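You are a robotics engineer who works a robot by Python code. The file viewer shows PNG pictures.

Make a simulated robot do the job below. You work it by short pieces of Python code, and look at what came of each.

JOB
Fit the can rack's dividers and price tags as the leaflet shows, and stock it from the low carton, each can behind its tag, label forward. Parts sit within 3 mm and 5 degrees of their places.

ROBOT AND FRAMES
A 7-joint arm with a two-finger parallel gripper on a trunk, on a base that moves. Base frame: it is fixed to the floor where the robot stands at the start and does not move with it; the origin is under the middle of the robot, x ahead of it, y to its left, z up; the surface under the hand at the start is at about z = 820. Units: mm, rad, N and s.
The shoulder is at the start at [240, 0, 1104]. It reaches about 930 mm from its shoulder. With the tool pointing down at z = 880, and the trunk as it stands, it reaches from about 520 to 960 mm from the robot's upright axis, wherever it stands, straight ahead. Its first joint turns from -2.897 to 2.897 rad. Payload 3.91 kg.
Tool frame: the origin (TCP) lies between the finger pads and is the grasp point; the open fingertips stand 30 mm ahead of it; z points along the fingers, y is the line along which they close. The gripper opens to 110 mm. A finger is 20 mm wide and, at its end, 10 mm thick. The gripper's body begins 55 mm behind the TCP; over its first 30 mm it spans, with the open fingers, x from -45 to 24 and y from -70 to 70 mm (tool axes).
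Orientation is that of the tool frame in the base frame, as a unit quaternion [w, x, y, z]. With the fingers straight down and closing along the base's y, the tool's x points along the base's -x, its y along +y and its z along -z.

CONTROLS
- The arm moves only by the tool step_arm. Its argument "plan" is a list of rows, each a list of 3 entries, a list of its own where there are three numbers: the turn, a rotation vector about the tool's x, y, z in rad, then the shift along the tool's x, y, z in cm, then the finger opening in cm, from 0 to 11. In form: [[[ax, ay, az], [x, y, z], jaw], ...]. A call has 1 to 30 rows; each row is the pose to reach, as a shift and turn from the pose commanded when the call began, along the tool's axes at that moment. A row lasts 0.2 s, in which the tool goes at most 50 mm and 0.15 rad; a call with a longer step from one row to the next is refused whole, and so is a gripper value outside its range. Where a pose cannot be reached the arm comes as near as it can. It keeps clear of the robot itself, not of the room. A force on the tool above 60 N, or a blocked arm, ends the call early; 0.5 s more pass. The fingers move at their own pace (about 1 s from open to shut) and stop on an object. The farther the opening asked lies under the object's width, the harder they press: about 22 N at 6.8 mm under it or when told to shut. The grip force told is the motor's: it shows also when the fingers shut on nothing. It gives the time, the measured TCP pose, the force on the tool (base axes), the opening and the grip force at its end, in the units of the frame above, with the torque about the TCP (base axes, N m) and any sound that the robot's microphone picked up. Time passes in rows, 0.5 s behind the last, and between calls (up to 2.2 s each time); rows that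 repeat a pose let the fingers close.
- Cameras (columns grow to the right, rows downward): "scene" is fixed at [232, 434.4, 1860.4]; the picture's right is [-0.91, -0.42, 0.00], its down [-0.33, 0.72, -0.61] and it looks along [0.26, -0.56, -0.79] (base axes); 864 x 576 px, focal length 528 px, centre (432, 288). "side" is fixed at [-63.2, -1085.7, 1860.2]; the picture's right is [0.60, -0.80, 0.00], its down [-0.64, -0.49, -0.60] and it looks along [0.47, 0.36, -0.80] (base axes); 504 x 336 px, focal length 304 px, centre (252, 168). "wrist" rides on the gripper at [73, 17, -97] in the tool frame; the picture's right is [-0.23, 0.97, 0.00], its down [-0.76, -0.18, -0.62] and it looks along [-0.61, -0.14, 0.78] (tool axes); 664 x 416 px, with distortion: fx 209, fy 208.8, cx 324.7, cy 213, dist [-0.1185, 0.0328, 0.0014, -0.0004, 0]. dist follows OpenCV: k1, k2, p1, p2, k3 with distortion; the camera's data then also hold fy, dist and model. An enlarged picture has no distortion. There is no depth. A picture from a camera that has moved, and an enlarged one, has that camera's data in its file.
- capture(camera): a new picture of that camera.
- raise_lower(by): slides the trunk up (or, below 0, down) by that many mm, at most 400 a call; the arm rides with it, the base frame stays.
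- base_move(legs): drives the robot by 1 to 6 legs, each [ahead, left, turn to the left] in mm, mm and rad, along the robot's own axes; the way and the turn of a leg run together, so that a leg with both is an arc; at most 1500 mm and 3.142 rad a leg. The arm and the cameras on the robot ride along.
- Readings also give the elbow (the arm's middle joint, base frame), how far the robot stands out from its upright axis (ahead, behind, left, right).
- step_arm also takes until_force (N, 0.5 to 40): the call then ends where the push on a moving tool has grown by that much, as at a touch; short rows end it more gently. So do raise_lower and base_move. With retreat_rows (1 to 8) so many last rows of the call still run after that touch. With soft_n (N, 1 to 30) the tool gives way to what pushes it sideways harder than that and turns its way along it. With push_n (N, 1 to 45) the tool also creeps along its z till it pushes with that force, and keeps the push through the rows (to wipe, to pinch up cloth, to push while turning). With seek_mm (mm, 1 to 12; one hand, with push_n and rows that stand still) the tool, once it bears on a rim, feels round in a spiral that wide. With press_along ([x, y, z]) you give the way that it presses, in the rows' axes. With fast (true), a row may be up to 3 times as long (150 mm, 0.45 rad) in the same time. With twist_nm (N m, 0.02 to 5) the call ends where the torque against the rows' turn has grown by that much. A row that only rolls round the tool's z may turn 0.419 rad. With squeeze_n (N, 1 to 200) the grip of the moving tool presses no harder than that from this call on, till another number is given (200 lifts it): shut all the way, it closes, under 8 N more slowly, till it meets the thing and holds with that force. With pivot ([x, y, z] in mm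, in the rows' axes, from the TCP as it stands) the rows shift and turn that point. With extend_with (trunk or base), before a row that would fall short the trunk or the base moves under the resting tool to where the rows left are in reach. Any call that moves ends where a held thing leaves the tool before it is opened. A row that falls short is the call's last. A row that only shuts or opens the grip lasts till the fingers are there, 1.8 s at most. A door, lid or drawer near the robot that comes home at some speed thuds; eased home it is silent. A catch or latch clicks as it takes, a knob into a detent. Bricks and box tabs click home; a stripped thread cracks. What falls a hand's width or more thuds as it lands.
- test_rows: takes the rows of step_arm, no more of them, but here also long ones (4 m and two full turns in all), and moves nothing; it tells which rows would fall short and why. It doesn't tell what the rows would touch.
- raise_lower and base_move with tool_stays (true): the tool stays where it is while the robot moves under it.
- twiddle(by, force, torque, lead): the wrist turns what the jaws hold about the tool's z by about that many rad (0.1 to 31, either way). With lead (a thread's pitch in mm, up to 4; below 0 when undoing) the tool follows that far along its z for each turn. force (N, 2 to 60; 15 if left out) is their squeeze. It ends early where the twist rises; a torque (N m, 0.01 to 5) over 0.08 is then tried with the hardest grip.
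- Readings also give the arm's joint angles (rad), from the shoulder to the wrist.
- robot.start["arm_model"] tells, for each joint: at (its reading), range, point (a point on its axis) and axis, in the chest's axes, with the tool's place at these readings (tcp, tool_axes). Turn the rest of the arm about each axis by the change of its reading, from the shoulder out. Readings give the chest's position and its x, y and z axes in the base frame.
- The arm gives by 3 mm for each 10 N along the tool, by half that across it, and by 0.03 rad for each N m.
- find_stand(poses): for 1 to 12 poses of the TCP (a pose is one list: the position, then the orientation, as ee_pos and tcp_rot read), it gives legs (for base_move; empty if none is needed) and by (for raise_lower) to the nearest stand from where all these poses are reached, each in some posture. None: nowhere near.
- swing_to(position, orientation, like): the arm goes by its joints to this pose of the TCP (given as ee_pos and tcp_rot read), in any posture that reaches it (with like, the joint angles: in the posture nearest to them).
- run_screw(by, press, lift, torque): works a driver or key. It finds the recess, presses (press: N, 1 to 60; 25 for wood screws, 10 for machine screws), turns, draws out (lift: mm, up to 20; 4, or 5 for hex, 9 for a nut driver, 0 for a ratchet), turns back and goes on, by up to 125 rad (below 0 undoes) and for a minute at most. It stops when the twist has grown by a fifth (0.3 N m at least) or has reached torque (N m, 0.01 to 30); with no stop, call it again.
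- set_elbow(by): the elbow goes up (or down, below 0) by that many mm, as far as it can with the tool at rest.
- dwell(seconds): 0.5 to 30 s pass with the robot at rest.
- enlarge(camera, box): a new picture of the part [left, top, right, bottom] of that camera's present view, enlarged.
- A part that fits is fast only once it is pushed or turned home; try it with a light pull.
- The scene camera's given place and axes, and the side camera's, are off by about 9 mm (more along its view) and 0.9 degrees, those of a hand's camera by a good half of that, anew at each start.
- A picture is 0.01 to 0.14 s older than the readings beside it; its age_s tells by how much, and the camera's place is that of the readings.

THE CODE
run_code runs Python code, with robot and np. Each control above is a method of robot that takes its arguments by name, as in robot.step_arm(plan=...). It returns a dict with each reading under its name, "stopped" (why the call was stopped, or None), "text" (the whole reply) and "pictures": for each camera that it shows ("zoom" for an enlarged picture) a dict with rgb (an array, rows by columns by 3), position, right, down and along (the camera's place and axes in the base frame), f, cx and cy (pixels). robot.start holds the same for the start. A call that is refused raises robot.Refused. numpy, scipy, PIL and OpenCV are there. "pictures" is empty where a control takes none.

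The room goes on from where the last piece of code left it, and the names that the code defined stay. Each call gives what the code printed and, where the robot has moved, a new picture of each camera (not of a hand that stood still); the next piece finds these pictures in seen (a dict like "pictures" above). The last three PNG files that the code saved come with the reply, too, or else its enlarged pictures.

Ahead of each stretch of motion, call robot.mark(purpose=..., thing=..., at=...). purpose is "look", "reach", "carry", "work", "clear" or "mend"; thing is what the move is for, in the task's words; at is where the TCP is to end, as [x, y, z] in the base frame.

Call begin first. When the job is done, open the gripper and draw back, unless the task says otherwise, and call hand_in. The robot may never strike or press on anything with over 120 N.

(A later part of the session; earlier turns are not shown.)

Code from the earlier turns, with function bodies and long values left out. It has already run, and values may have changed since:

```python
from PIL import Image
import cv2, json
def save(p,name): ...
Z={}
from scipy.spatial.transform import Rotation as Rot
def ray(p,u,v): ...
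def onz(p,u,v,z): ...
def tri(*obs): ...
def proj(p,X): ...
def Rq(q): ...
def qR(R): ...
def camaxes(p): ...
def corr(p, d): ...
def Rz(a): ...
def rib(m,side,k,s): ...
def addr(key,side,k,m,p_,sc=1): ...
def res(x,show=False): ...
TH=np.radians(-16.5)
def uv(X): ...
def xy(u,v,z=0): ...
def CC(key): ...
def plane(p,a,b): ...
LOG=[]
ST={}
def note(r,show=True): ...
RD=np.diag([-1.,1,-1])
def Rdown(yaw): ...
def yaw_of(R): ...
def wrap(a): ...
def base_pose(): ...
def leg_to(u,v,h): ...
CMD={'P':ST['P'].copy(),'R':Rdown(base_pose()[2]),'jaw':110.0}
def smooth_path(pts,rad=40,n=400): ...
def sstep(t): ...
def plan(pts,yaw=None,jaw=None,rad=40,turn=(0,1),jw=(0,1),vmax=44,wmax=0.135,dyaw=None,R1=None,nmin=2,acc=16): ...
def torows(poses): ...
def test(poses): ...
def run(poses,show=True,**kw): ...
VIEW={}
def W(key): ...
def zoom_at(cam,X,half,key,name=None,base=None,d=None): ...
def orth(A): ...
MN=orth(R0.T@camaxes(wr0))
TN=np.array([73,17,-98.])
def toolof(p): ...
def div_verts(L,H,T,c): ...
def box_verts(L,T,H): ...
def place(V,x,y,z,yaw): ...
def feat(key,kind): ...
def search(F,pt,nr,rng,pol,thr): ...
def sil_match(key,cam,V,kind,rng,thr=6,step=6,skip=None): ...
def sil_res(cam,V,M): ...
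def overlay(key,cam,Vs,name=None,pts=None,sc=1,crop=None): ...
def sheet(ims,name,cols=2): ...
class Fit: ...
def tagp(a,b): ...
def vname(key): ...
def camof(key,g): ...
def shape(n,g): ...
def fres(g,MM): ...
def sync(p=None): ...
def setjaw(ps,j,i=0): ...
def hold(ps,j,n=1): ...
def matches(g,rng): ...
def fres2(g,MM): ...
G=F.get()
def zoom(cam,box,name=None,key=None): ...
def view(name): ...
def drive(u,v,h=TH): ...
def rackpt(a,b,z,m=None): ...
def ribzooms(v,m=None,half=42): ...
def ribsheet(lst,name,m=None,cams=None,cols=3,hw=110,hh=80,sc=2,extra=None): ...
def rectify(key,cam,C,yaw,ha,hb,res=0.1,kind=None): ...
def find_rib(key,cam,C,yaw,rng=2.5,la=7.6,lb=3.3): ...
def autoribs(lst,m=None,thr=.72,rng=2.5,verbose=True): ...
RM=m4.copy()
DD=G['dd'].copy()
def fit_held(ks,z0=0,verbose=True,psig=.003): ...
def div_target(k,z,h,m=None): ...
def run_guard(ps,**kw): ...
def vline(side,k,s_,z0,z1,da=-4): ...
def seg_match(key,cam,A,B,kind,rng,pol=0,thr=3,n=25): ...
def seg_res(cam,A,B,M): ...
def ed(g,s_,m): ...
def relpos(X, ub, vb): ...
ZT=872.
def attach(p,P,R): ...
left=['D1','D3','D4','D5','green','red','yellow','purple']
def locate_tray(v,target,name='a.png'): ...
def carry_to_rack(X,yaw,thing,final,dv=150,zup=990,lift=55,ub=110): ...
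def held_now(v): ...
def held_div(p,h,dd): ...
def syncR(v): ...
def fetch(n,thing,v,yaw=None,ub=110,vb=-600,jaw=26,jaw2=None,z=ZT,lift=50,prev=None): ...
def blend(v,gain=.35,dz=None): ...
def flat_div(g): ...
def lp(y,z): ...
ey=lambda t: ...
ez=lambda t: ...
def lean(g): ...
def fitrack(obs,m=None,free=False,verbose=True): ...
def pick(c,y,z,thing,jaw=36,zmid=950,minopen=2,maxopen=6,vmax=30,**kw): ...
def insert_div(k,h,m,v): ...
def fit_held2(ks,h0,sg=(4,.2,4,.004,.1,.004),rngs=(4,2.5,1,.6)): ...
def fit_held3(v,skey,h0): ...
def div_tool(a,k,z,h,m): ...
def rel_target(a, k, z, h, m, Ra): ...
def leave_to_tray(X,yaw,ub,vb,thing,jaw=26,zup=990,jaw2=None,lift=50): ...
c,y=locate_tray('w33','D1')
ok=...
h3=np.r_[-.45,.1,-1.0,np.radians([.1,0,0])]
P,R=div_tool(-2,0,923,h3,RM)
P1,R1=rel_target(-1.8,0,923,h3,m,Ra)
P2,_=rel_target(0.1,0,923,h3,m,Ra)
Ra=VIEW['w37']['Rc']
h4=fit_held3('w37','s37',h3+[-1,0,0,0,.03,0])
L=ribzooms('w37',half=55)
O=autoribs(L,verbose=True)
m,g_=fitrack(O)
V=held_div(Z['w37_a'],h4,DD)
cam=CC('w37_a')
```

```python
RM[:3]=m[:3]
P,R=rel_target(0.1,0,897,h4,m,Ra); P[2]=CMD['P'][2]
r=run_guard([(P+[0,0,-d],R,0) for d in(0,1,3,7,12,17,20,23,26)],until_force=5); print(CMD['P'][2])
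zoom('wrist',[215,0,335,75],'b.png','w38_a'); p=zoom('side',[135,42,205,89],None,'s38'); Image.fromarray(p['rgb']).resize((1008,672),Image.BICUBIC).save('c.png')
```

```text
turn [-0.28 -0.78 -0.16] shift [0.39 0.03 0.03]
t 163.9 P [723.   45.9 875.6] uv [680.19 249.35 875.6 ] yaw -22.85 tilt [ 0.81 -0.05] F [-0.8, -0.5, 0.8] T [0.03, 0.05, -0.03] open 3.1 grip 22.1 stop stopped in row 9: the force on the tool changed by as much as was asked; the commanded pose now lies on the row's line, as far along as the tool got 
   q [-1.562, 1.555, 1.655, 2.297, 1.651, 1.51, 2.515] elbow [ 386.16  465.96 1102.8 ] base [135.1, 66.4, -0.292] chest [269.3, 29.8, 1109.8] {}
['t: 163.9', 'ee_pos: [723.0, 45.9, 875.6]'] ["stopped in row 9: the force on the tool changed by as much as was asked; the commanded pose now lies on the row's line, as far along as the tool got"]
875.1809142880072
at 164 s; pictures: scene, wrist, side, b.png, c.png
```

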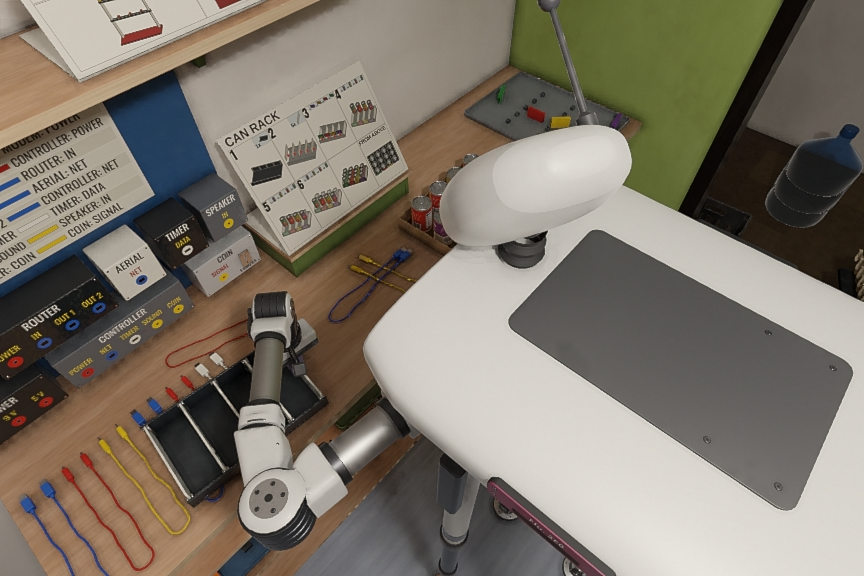

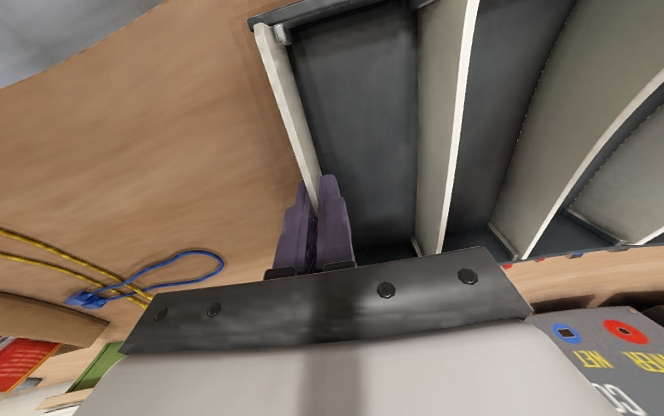

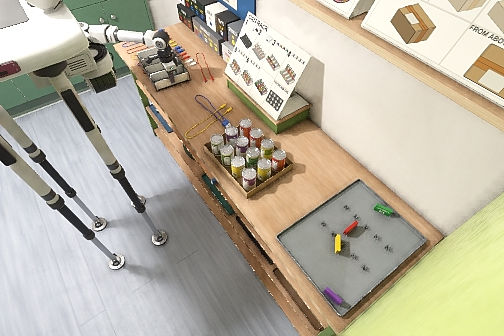

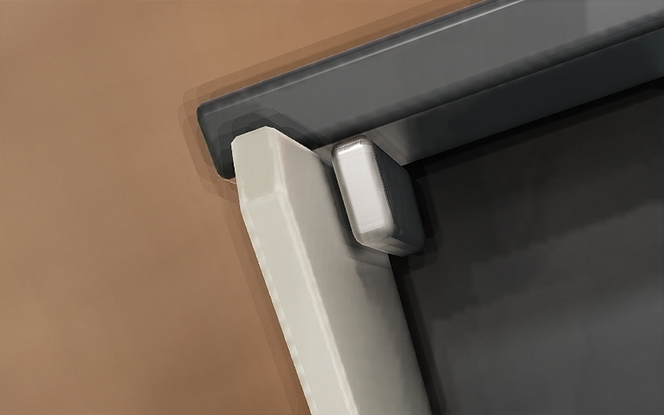

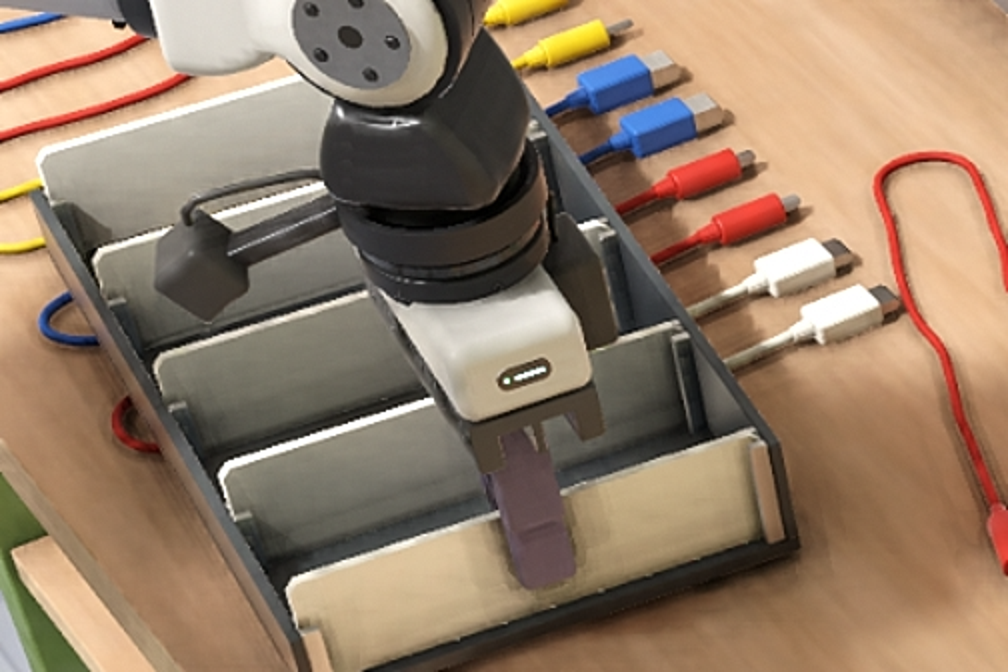

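```python
def fit_tag(n,ks,p0,verbose=True,dims=False):
    f=Fit(); f.add('p',p0,[4,4,1.5,.05]); f.add('td',G['td'],[.5,.3,.5] if dims else 1e-3); g=f.get()
    sh=lambda g:place(box_verts(*g['td']),*g['p'])
    for rng in(3,1.5,.8):
        MM={k:sil_match(k,CC(k),sh(g),n,max(2.5,rng*Z[k]['f']/np.linalg.norm(g['p'][:3]-Z[k]['position'])),thr=3,step=4) for k in ks}
        fr=lambda g:np.concatenate([sil_res(CC(k),sh(g),M)/1.2 for k,M in MM.items()])
        g=f.solve(fr,'cauchy',20)
    if verbose: print(n,g['p'][:3],np.degrees(g['p'][3]),g['td'],len(fr(g)),np.median(np.abs(fr(g))))
    return g['p']
def face(key,p,sgn,res=.05):
    cam=CC(key); y=np.arange(-9,9,res); z=np.arange(37,-3,-res); Y,Zz=np.meshgrid(y,z)
    X=place(np.stack([np.full(Y.size,sgn*G['td'][0]/2),Y.ravel(),Zz.ravel()],1),*p); u=proj(cam,X).reshape(*Y.shape,2).astype(np.float32)-.5
    im=cv2.remap(np.ascontiguousarray(Z[key]['rgb']),u[...,0],u[...,1],cv2.INTER_CUBIC)
    im=np.clip(im.astype(float)**.7*5.5,0,255).astype(np.uint8)
    for t in range(-8,9,2): cv2.line(im,(int((t+9)/res),0),(int((t+9)/res),14),(0,255,255),1); cv2.putText(im,str(t),(int((t+9)/res)-8,28),0,.4,(0,255,255),1)
    for t in range(0,36,4): cv2.line(im,(0,int((37-t)/res)),(14,int((37-t)/res)),(0,255,255),1); cv2.putText(im,str(t),(16,int((37-t)/res)+4),0,.4,(0,255,255),1)
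    return im
ims=[]
p=fit_tag('yellow',['w17_a'],[*G['yellow'][:2],823,G['yellow'][2]]); ims.append(face('w17_a',p,-1))
p=fit_tag('red',['w33_1','w33_2'],[*G['red'][:2]+[0,1.5],823,G['red'][2]]); ims.append(face('w33_1',p,1))
p=fit_tag('purple',['c_tray2','s_tray','w1_tray'],[*G['purple'][:2],823,G['purple'][2]]); ims.append(face('c_tray2',p,1))
p=fit_tag('yellow',['w24_1','w24_0'],[*G['yellow'][:2]+[0,2],823,G['yellow'][2]]); ims.append(face('w24_1',p,-1))
sheet(ims,'a.png',4)
```

```text
yellow [  455.3  -1070.42   822.86] 26.808182179258843 [59.3  10.78 33.36] 50 0.24674429457018995
red [  539.24 -1077.44   824.99] -14.70607229737465 [59.3  10.78 33.36] 104 0.16982814761059895
purple [  291.21 -1141.16   823.22] 82.93868673477826 [59.3  10.78 33.36] 105 0.033323623102819264
yellow [  455.93 -1068.32   823.21] 27.48327377597337 [59.3  10.78 33.36] 53 0.014086228090182859
at 164 s; pictures: a.png
```

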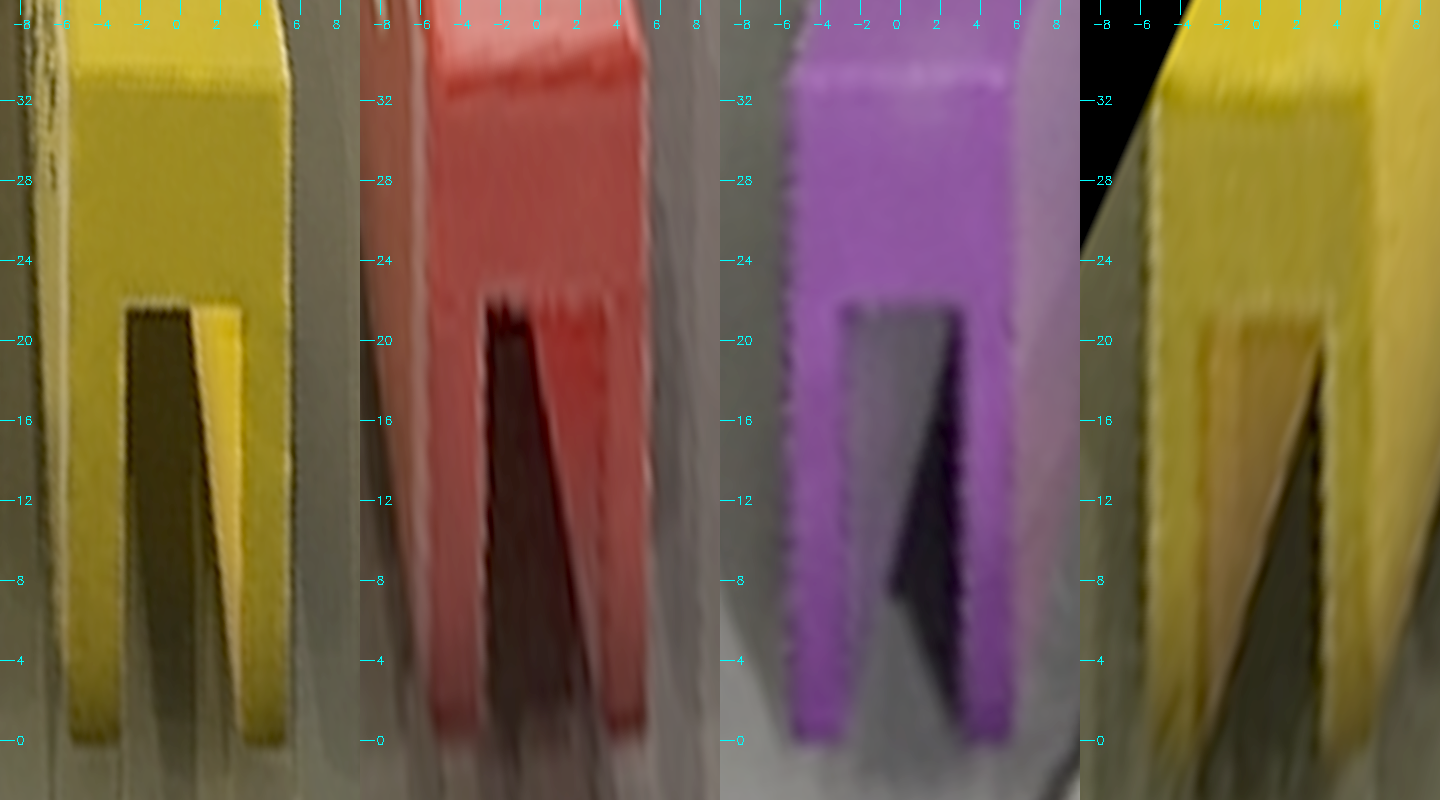

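```python
TXT={'red':G['red'][2]-np.pi/2,'yellow':G['yellow'][2]-np.pi/2,'green':G['green'][2]+np.pi/2,'purple':G['purple'][2]-np.pi/2}
PSI={n:a-np.pi/2 for n,a in TXT.items()}; PSI['red']+=2*np.pi; PSI['yellow']+=2*np.pi
print({n:np.degrees(a) for n,a in PSI.items()})
view('w38'); blend('w38',.4,dz=875.0-CMD['P'][2])
ZG=871.
c,y=fetch('purple','purple price tag','w39',yaw=PSI['purple'],jaw=26,jaw2=36,z=ZG,prev='divider'); blend('w39',.5)
```

```text
{'red': np.float64(165.26284630419468), 'yellow': np.float64(207.3671242132047), 'green': np.float64(95.93973951772593), 'purple': np.float64(-97.05587235935293)}
w38 cam-cmd [-0.87  0.53 -0.42] [0.11 0.09 0.23] meas-cmd [-0.86  1.75  0.42]
dyaw -73.89143705843112
every row is in reach
t 168.3 P [ 506.4 -416.1  989.5] uv [ 603.73 -255.14  989.5 ] yaw -96.97 tilt [0.12 0.56] F [0.0, -0.3, -0.2] T [-0.01, 0.01, 0.01] open 36.2 grip 0.1 stop None 
   q [-0.065, 1.785, 1.484, 1.997, 1.335, 1.566, 2.606] elbow [ 703.18   92.52 1188.9 ] base [135.1, 66.4, -0.292] chest [269.4, 29.8, 1109.9] {}
   meas-cmd [ 1.3  -0.26 -0.5 ] [ 0.56 -0.12  0.14]
t 174.0 P [  311.5 -1086.    988.7] uv [ 607.11 -952.81  988.7 ] yaw -96.65 tilt [0.02 0.32] F [-0.6, 0.6, 0.9] T [0.03, -0.02, -0.01] open 36.2 grip 0.1 stop None 
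   q [-0.065, 1.785, 1.484, 1.998, 1.335, 1.566, 2.604] elbow [ 703.94 -606.13 1191.4 ] base [-64.3, -598.9, -0.285] chest [72.1, -642.3, 1110.4] {}
base at [ 111.25 -595.81    0.  ] -16.32002195892913 spread [-1.32 -0.6   0.  ] [ 0.74  0.22 -0.13] [ 0.58  0.38 -1.3 ]
w39 cam-cmd [ 0.74  0.22 -0.13] [ 0.33  0.17 -0.03] meas-cmd [ 0.58  0.38 -1.3 ]
tray [-1.14  0.02 -0.3 ] -0.15425283087472827 own [-0.21 -0.31] 0.22227803653374936 n 167 med 0.10
[  289.93 -1141.1 ] -96.98784715369392
at 174 s; pictures: scene, wrist, side, a.png
```

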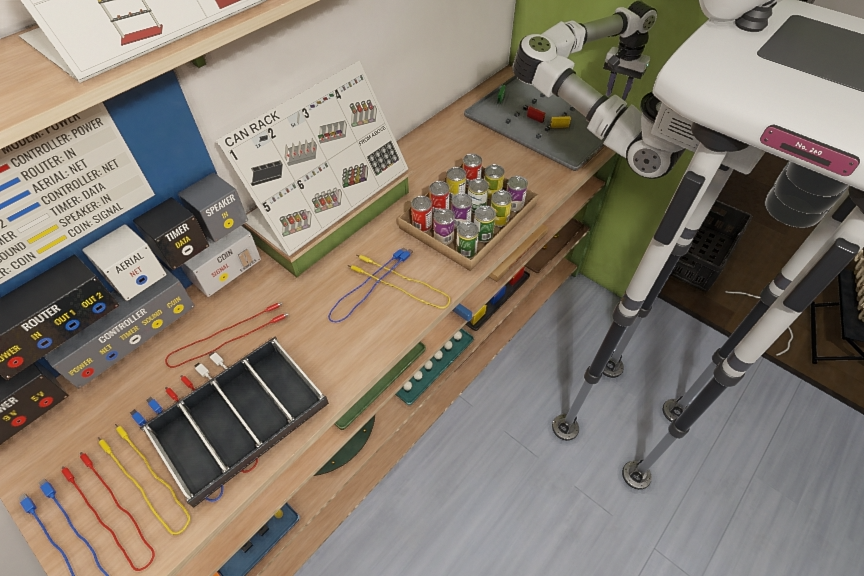

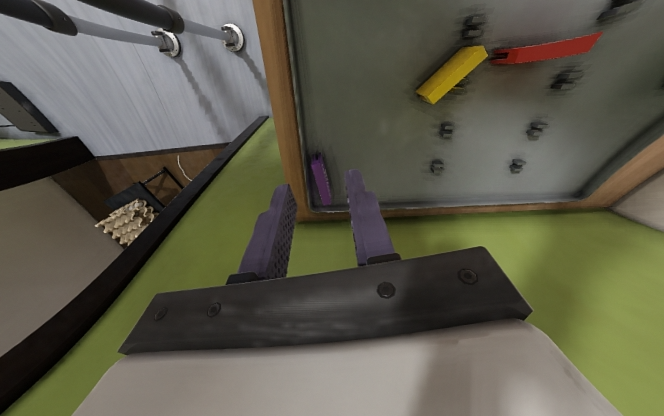

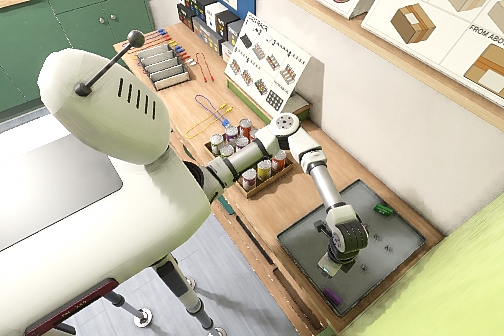

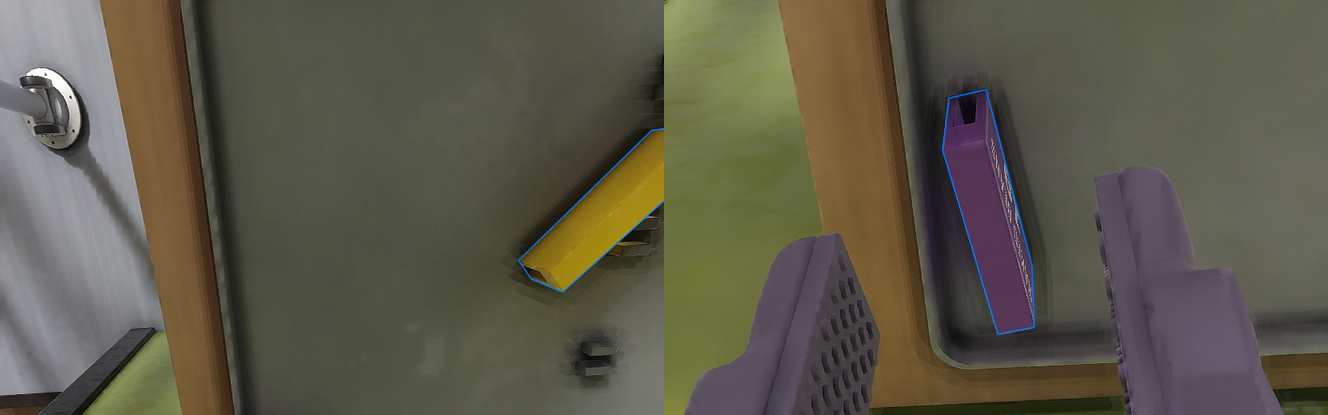

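```python
TD=G['td'].copy(); AW=-93.15; ZW=855.0
def held_tag(p,h):
    R=orth(camaxes(p))@MN.T; P=np.array(p['position'])-R@TN; V=(box_verts(*TD)-[0,0,TD[2]+14])@RD.T
    return (V@Rot.from_rotvec(h[3:]).as_matrix().T+h[:3])@R.T+P
def tag_now(v,n,h0=np.zeros(6),name=None):
    k=v+'_h'; zoom('wrist',[250,115,366,188],None,k)
    f=Fit(); f.add('h',h0,[3,.25,1.0,.006,.008,.006]); g=f.get()
    fing=lambda key,pt,nr:pt[1]>330
    for rng in(2.5,1.2,.6):
        M=sil_match(k,CC(k),held_tag(Z[k],g['h']),n,rng*9,thr=1.5,step=4,skip=fing)
        fr=lambda g:sil_res(CC(k),held_tag(Z[k],g['h']),M)/1.5
        g=f.solve(fr,'cauchy',20)
    print('held',g['h'][:3],np.degrees(g['h'][3:]),'sd',f.sd['h'][:3],'n',len(fr(g)),'med',np.median(np.abs(fr(g)))*1.5)
    if name: overlay(k,CC(k),[held_tag(Z[k],g['h'])],name,pts=M[:,2:4])
    return g['h']
def carry_to_rack(X,yaw,thing,final,dv=150,zup=990,lift=55,ub=110):
    su=uv(X); vb=su[1]-dv; T=relpos([X[0],X[1],zup],ub,vb); y=yaw+(base_pose()[2]-TH)
    dy=wrap(y-yaw_of(CMD['R'])); print('dyaw',np.degrees(dy))
    ps=plan([[*CMD['P'][:2],zup],T],R1=Rdown(y),turn=(.12,1),rad=zup-CMD['P'][2]-lift); test(ps)
    robot.mark(purpose='carry',thing=thing,at=list(map(float,final)))
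    r=run(ps)
    if r['stopped'] or r['opening']<2: return False
    r=drive(ub,vb); return not r['stopped']
LANE={'purple':-112.5,'yellow':-37.5,'red':37.5,'green':112.5}
n='purple'
ok=pick(c,y,ZG,'purple price tag',minopen=8,maxopen=13,zmid=960); print(ok)
if ok:
    left.remove(n); h=tag_now('w40',n,name='b.png')
```

```text
t 176.8 P [  289.3 -1138.    872.2] uv [  600.6  -1008.97   872.2 ] yaw -96.81 tilt [0.02 0.32] F [0.2, 0.1, 0.0] T [0.03, 0.02, -0.02] open 10.6 grip 22.3 stop None 
   q [0.117, 1.639, 1.71, 1.854, 1.539, 1.422, 2.585] elbow [ 707.27 -667.72 1131.6 ] base [-64.3, -598.6, -0.285] chest [72.4, -640.9, 1110.4] {}
   meas-cmd [-0.63  3.1   1.2 ] [ 0.32 -0.02  0.18]
True
held [ 0.5   0.08 -0.66] [-0.37 -0.2  -0.06] sd [0.3  0.18 0.69] n 36 med 0.27393810142687336
at 177 s; pictures: scene, wrist, side, b.png
```

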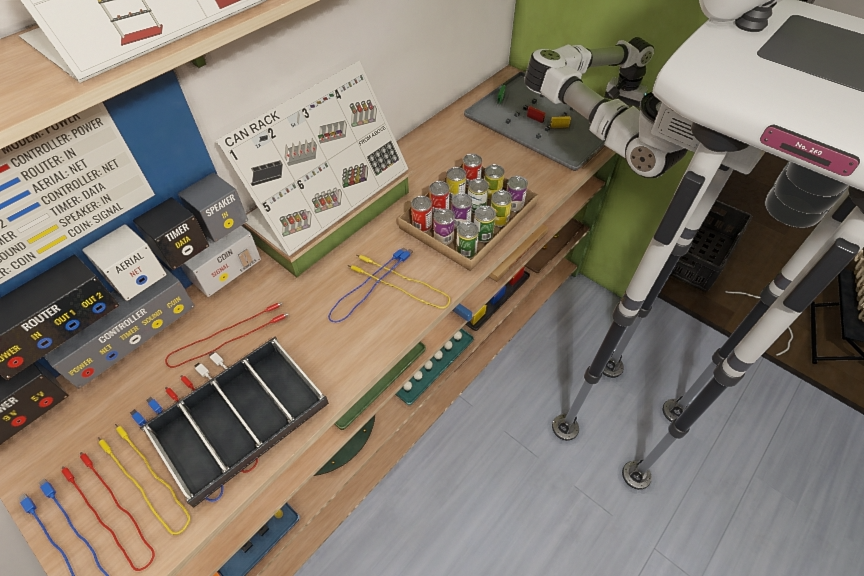

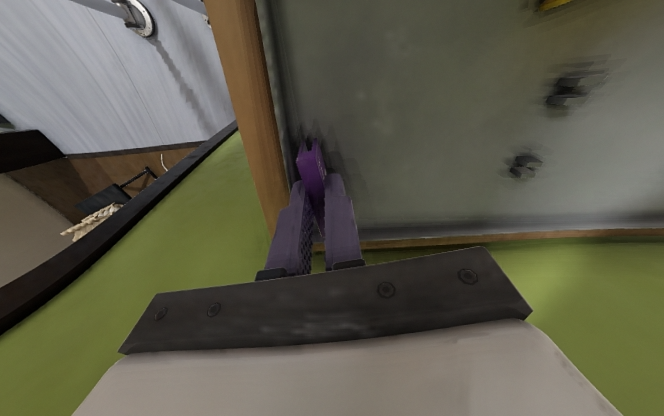

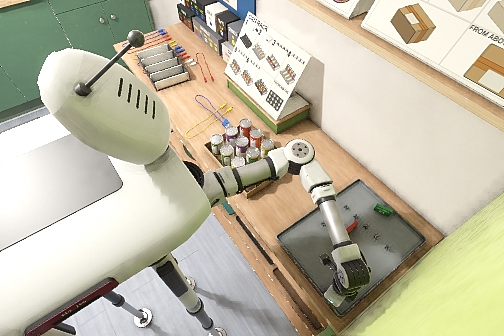

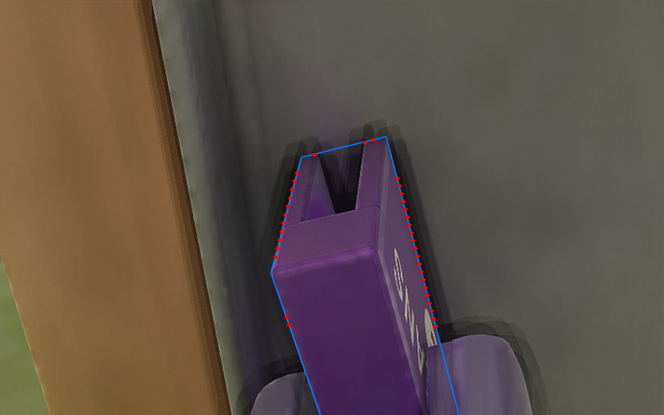

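```python
ok=carry_to_rack(rackpt(AW,LANE[n],990),RM[2]+np.pi/2,'purple price tag',rackpt(AW,LANE[n],881),dv=260)
if ok:
    view('w41'); blend('w41'); h=tag_now('w41',n,h,'b.png')
    L=ribzooms('w41',half=55); O=autoribs(L,verbose=True,rng=3.5); m,_=fitrack(O); ribsheet(L,'a.png',m,cols=4,sc=1)
```

```text
dyaw 164.09033366808197
would fall short: row 15, 16, 17, 18, 19, 20, 21, 22 (row 15: joint 4 at its end (1 is at the shoulder); short by 24.0 mm and 0.122 rad; another posture of the arm reaches the last pose; with extend_with the robot looks for a place from which the rows are in reach)
t 180.2 P [ 382.2 -815.5  990.4] uv [ 598.08 -673.37  990.4 ] yaw -15.17 tilt [-0.3   0.39] F [0.2, -0.2, 0.2] T [0.02, -0.02, 0.01] open 10.6 grip 22.2 stop None 
   q [-1.019, 1.831, 1.311, 2.557, 1.206, 1.499, 1.562] elbow [ 559.95 -321.09 1211.8 ] base [-64.3, -598.6, -0.285] chest [72.5, -641.2, 1110.4] {}
   meas-cmd [ -92.94 -327.63    0.4 ] [  0.11   0.52 -82.28]
t 185.4 P [ 559.7 -211.5  991.5] uv [596.72 -43.83 991.5 ] yaw -15.29 tilt [-0.18  0.37] F [0.1, -0.6, -0.3] T [0.03, 0.0, -0.02] open 10.6 grip 21.9 stop None 
   q [-1.018, 1.831, 1.311, 2.557, 1.208, 1.499, 1.564] elbow [ 557.51  315.64 1213.7 ] base [116.8, 7.1, -0.29] chest [249.5, -35.2, 1110.9] {}
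base at [108.92  36.74   0.  ] -16.349124485613086 spread [ 61.7  219.47   0.  ] [ -30.88 -109.52    0.47] [ -30.82 -109.95    1.5 ]
w41 cam-cmd [ -30.88 -109.52    0.47] [  0.04   0.55 -82.49] meas-cmd [ -30.82 -109.95    1.5 ]
held [ 0.63  0.09 -1.01] [-0.38 -0.24 -0.09] sd [0.3  0.18 0.69] n 36 med 0.15592952947583782
w41_f0 -1 [288.6  229.25] 0.25 [ 3.5 -2.6] x
w41_f0 1 [351.54 222.24] 0.31 [3.5 0.5] x
w41_f1 -1 [333.77 206.32] 0.40 [0.3 0.8] x
w41_f1 1 [351.04 223.13] 0.75 [ 3.5 -3. ] x
w41_b0 -1 [313.13 194.55] 0.25 [-2.8  3.3] x
w41_b0 1 [320.6  193.98] 0.18 [-2.8 -3.5] x
w41_b1 -1 [308.06 212.78] 0.52 [2.8 1.3] x
w41_b1 1 [347.27 206.16] 0.41 [1.3 2.4] x
w41_b2 -1 [334.45 215.4 ] 0.41 [2.9 2.6] x
w41_b2 1 [379.6  204.54] 0.47 [-0.   3.5] x
w41_b3 -1 [340.9  213.65] 0.34 [ 2.  -0.6] x
w41_b3 1 [390.46 214.02] 0.48 [3.5 3.4] x
Traceback (most recent call last):
  File "code25", line 35, in fitrack
    g=f.solve(fr,nfev=30); mm=np.r_[g['p'],g['shape']]; mm[6:]+=g['dz']
  File "code20", line 13, in solve
    o=least_squares(g,np.array(s.x),x_scale=np.minimum(sg,10),max_nfev=nfev,diff_step=None); s.x=list(o.x); s.o=o
  File "code20", line 12, in g
    def g(x): return np.concatenate([rho(f(s.get(x))),(x-mu)/sg])
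                                         ~^^^^^^^^^^
  File "code25", line 34, in fr
    def fr(g): return np.concatenate([(proj(C[key],pt(g,side,k,s_))[0]-u)/1.0 for key,side,k,s_,u in obs])
                      ~~~~~~~~~~~~~~^^^^^^^^^^^^^^^^^^^^^^^^^^^^^^^^^^^^^^^^^^^^^^^^^^^^^^^^^^^^^^^^^^^^^^
ValueError: need at least one array to concatenate
at 185 s; pictures: scene, wrist, side, b.png
```

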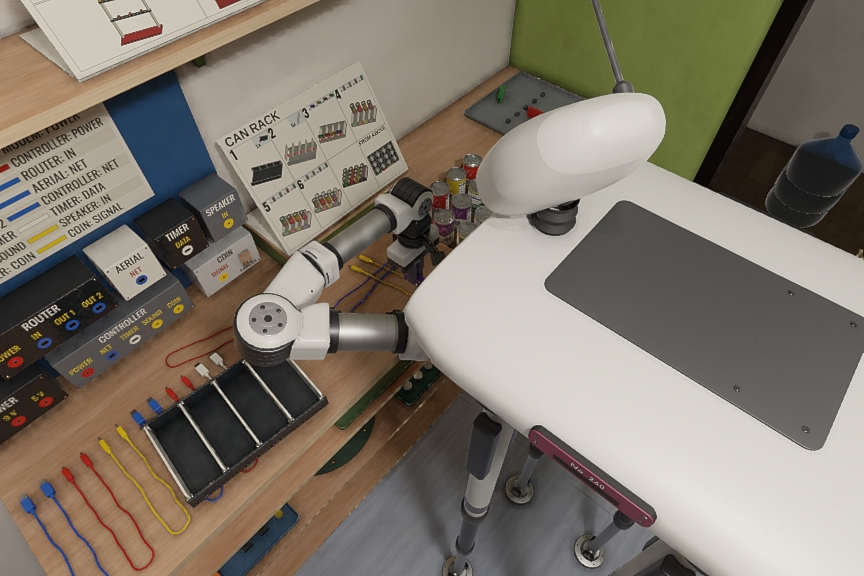

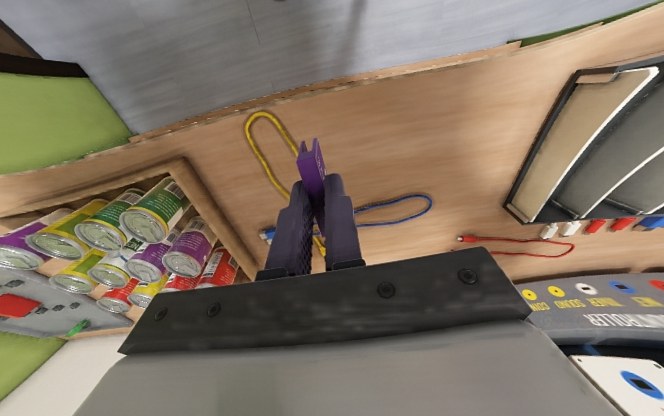

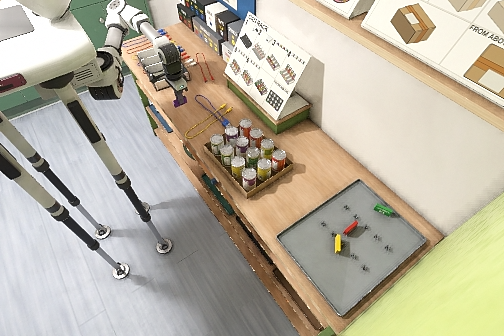

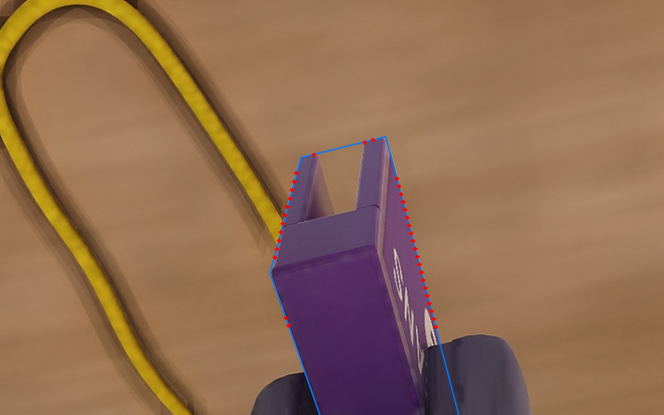

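```python
print(LOG[-2]['text'][-420:])
Pc,Rc=toolof(robot.capture(camera='wrist')['pictures']['wrist']); CMD['P']=(Pc+ST['P'])/2; CMD['R']=Rc
def test(poses):
    t=robot.test_rows(plan=torows(poses[:30]))['text']; print(t); return t.startswith('every row')
def shoulder():
    b=base_pose(); return np.array([b[0]+240*np.cos(b[2]),b[1]+240*np.sin(b[2])])
def bulge(A,B,rmin=335):
    # a via point that keeps the way from A to B clear of the shoulder
    S=shoulder(); a,b=A[:2]-S,B[:2]-S; d=b-a; t=np.clip(-(a@d)/(d@d),0,1); c=a+t*d; r=np.linalg.norm(c)
    if r>=rmin-25 or t in(0,1): return []
    return [np.array([*(S+c/r*(rmin+15)),A[2]+t*(B[2]-A[2])])]
T=rackpt(AW,LANE[n],975)
b=uv(base_pose()[:2]); via=xy(b[0]+570,b[1]+90,990)
ps=plan([via,T],R1=Rdown(RM[2]+np.pi/2),rad=120); ok=test(ps); print(len(ps))
```

```text
the arm can: row 15 (row 15: joint 4 at its end (1 is at the shoulder); short by 26.0 mm and 0.14 rad)
joints allow a turn about the tool's z of: [1.571, -4.712]
trunk travel left (down, up): [-625.0, 57.0]
robot x, y, heading: [-64.3, -598.6, -0.285]
stands out: [545.0, 340.0, 342.0, 340.0]
chest position: [72.5, -641.2, 1110.4]
chest axes: [[0.9597, -0.281, -0.0002], [0.281, 0.9597, 0.0003], [0.0001, -0.0003, 1.0]]
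every row is in reach
13
at 185 s; pictures: scene, wrist, side
```

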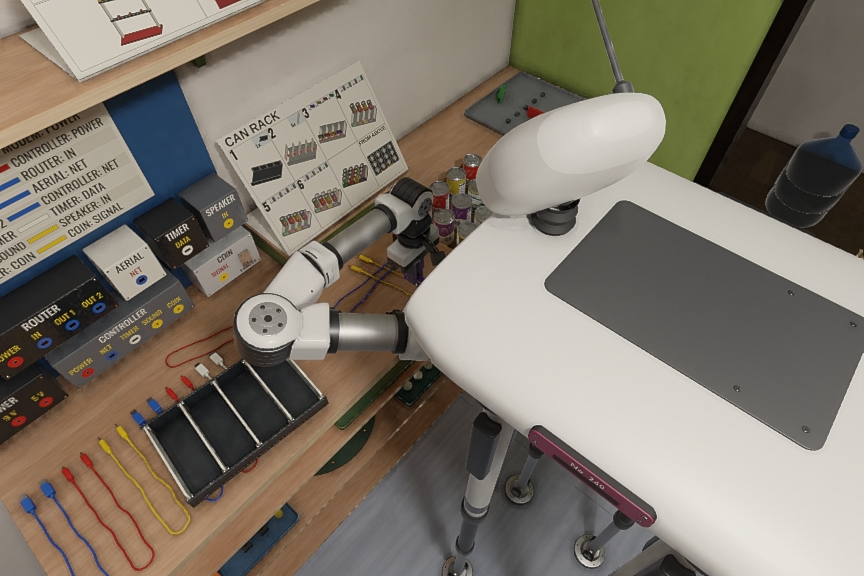

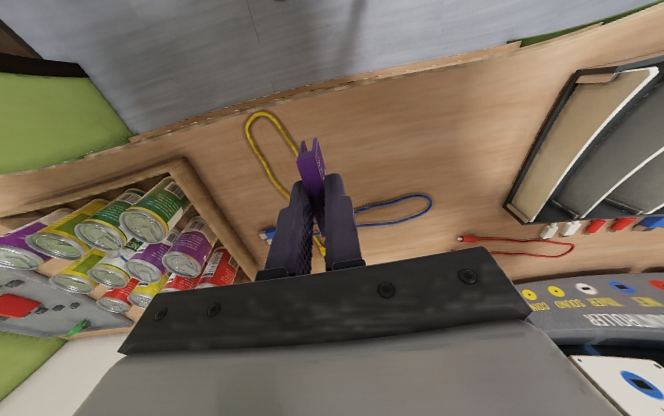

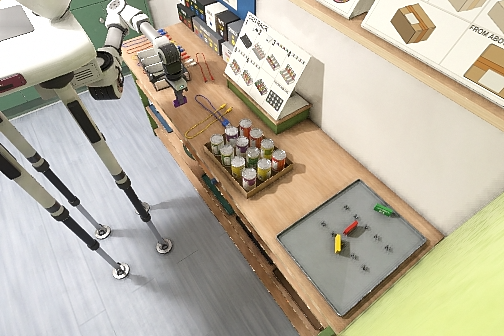

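```python
robot.mark(purpose='carry',thing='purple price tag',at=rackpt(AW,LANE[n],881).tolist())
r=run(ps); view('w42')
if np.linalg.norm(ST['P']-CMD['P'])>5:
    CMD['P']=(VIEW['w42']['Pc']+ST['P'])/2; CMD['R']=VIEW['w42']['Rc']; view('w42')
blend('w42',.5); h=tag_now('w42',n,h,'b.png')
L=ribzooms('w42',half=55); O=autoribs(L,verbose=True,rng=3.5); m,_=fitrack(O); ribsheet(L,'a.png',m,cols=4,sc=2)
```

```text
t 188.5 P [652.  115.8 976.1] uv [592.26 296.21 976.1 ] yaw 67.16 tilt [0.35 0.09] F [0.0, 0.3, -0.3] T [0.02, 0.04, 0.02] open 10.6 grip 22.4 stop None 
   q [-1.986, 1.742, 1.433, 2.295, 1.356, 1.557, 1.365] elbow [ 237.58  373.25 1177.7 ] base [116.7, 7.0, -0.29] chest [249.9, -34.9, 1111.3] {}
   meas-cmd [-1.46  0.6   1.1 ] [ 0.09 -0.35  0.24]
w42 cam-cmd [-1.93  1.4   1.35] [ 0.03 -0.28  0.2 ] meas-cmd [-1.46  0.6   1.1 ]
held [ 0.69  0.13 -1.16] [-0.37 -0.23 -0.12] sd [0.3  0.18 0.69] n 36 med 0.1255919262493732
w42_f0 -1 [320.04 191.15] 0.67 [ 1.6 -0.2] x
w42_f0 1 [322.25 240.29] 0.63 [ 3.5 -1.5] x
w42_f1 -1 [323.32 201.44] 0.28 [1.2 2.1] x
w42_f1 1 [320.23 234.25] 0.24 [3.5 0.2] x
w42_f2 -1 [324.96 202.42] 0.40 [0.9 3.5] x
w42_f2 1 [325.53 214.47] 0.41 [ 1.5 -1.6] x
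w42_f3 -1 [332.59 186.94] 0.34 [-2.4 -0.6] x
w42_f3 1 [332.51 201.22] 0.38 [-1.4 -3.5] x
w42_f4 -1 [327.11 185.96] 0.41 [-1.5 -1.6] x
w42_f4 1 [319.57 211.9 ] 0.44 [3.  3.5] x
w42_b0 -1 [316.81 191.43] 0.77 [ 0.9 -0. ] 
w42_b0 1 [341.72 215.62] 0.74 [-0.  -3.5] x
w42_b1 -1 [332.71 194.11] 0.91 [1.2 0.1] 
w42_b1 1 [354.53 215.4 ] 0.73 [ 0.3 -2.1] 
w42_b2 -1 [335.69 186.28] 0.77 [ 1.1 -0.2] 
w42_b2 1 [355.89 204.36] 0.75 [-0.2 -1.4] 
w42_b3 -1 [336.63 188.01] 0.77 [ 1.3 -0. ] 
w42_b3 1 [353.88 204.15] 0.74 [0.2 0.1] 
w42_b4 -1 [330.31 189.18] 0.32 [ 3.5 -0.4] x
w42_b4 1 [345.57 207.24] 0.27 [3.5 3.5] x
drop ('w42_b1', 'b', 1, 1) 7.3
drop ('w42_b2', 'b', 2, 1) 3.9
rack [784.32 181.77] yaw -23.086 dz [-0.05] tilt [0.02 0.01] shape [ 75.     4.38  87.16 852.31 868.04] sd [0.33 0.19] 0.1626011524034486 rms px 0.99 n=5
at 189 s; pictures: scene, wrist, side, b.png, a.png
```

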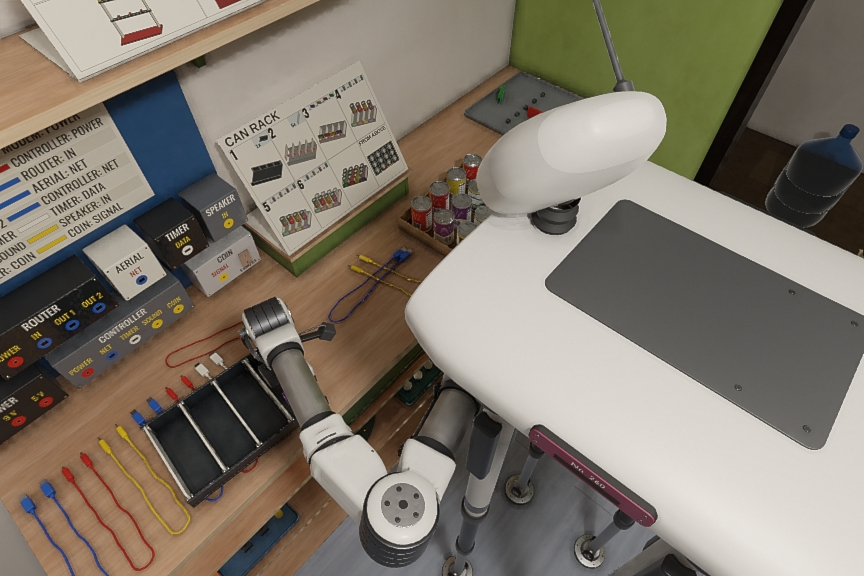

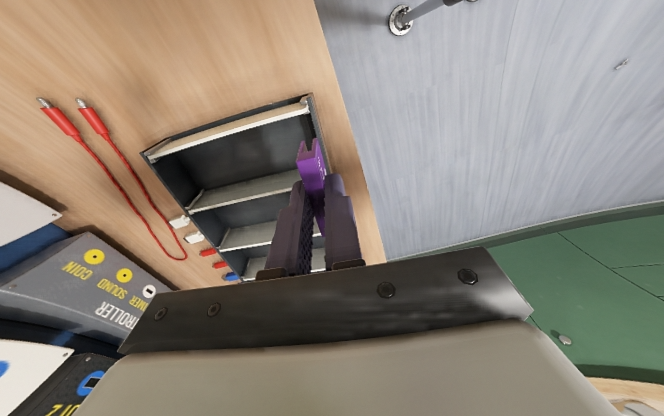

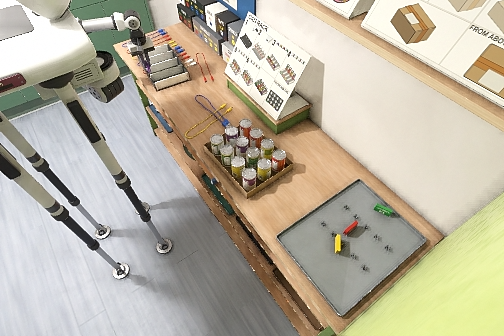

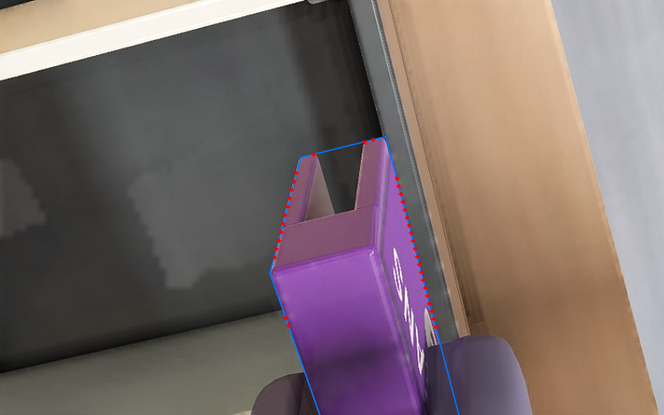

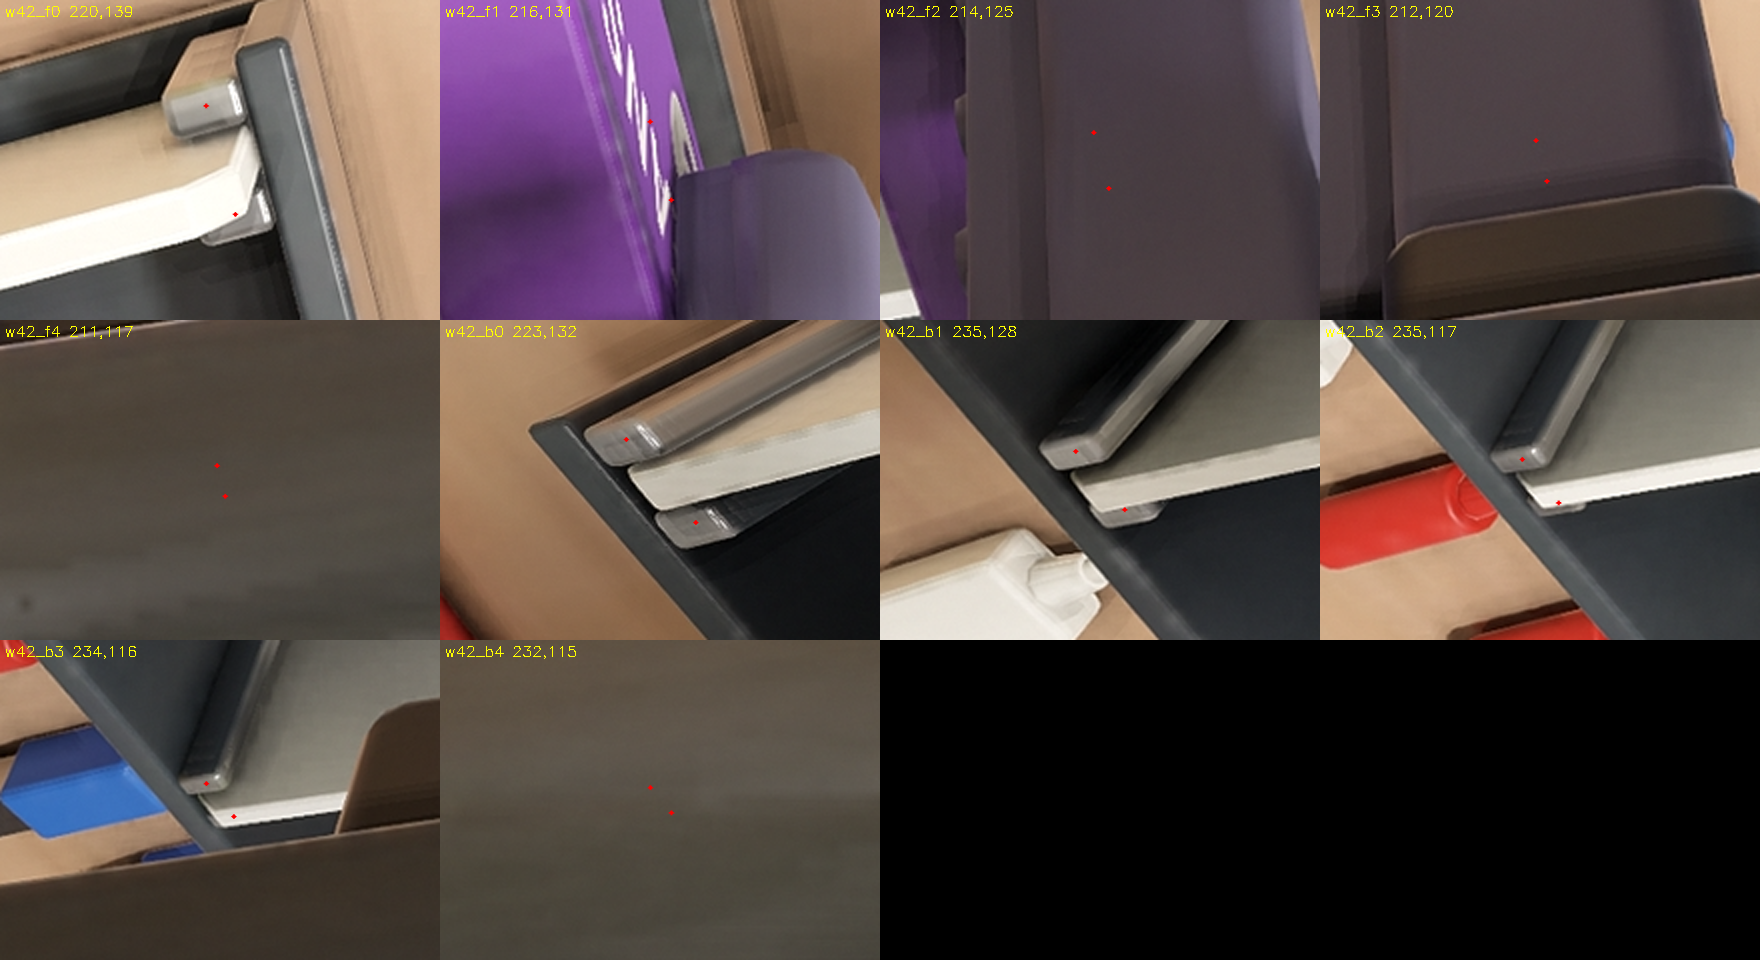

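```python
RM[:3]=m[:3]
def tag_tool(b,zb,h,m,da=0):
    # TCP pose that puts the middle of the tag's lower face over the wall at (AW,b,zb)
    R=Rdown(m[2]+np.pi/2); off=Rot.from_rotvec(h[3:]).apply([0,0,TD[2]+14])+h[:3]
    return rackpt(AW+da,b,zb,m)-R@off,R,off
P,R,off=tag_tool(LANE[n],859.5,h,RM)
r=run(plan([P+[0,0,25],P],R1=R,turn=(0,.6),rad=15,vmax=30)); view('w43')
def tag_check(v,n,h,m):
    zoom('wrist',[235,55,365,136],None,v+'_w'); h=tag_now(v,n,h); ims=[]
    C=rackpt(AW,LANE[n]-35,0,m)
    V=held_tag(Z[v+'_h'],h); Vb=(V[np.argsort(V[:,2])[:4]]-rackpt(0,0,0,m))@Rz(m[2]); print('tag foot',Vb[np.argsort(Vb[:,1])])
    for key,z in((v+'_w',ZW),(v+'_w',RM[6]),(v+'_h',ZW)):
        C[2]=z; I,a,b=rectify(key,CC(key),C,m[2],16,18,res=.06); I=np.clip(I.astype(float)**.75*4.2,0,255).astype(np.uint8)
        px=lambda aa,bb:(int((bb-(LANE[n]-35)+18)/.06),int((aa-AW+16)/.06))
        for aa in(AW-2,AW+2): cv2.line(I,px(aa,-500),px(aa,500),(0,255,255),1)
        for s_ in(-1,1):
            bb=LANE[n]-37.5+s_*m[4]; cv2.rectangle(I,px(-m[5]-4,bb-1.6),px(-m[5]+4,bb+1.6),(255,0,0),1)
        e=Vb[np.argsort(Vb[:,1])[:2]]; ac=e[:,0].mean(); bc=e[:,1].mean()
        for s_ in(-1,1): cv2.rectangle(I,px(ac+s_*2.9,bc),px(ac+s_*5.4,bc+60),(0,255,0),1)
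        ims.append(I)
    sheet(ims,'a.png',3); return h,Vb
h,Vb=tag_check('w43',n,h,RM)
```

```text
t 189.9 P [653.7 115.5 906.1] uv [593.98 296.4  906.1 ] yaw 67.00 tilt [0.35 0.09] F [0.7, -0.1, -1.1] T [0.01, 0.02, 0.01] open 10.6 grip 21.7 stop None 
   q [-1.967, 1.667, 1.616, 2.314, 1.536, 1.47, 1.342] elbow [ 240.55  382.57 1143.  ] base [116.7, 7.0, -0.29] chest [249.9, -34.8, 1111.3] {}
   meas-cmd [-1.41  0.4   0.39] [ 0.09 -0.35  0.09]
w43 cam-cmd [-1.16 -0.16  0.21] [ 0.06 -0.33  0.07] meas-cmd [-1.41  0.4   0.39]
held [ 0.69  0.18 -1.32] [-0.32 -0.19 -0.14] sd [0.3  0.18 0.69] n 37 med 0.18732689468333863
tag foot [[ -98.21 -142.04  859.47]
 [ -87.43 -142.01  859.46]
 [ -98.43  -82.75  859.86]
 [ -87.65  -82.71  859.85]]
at 190 s; pictures: scene, wrist, side, a.png
```

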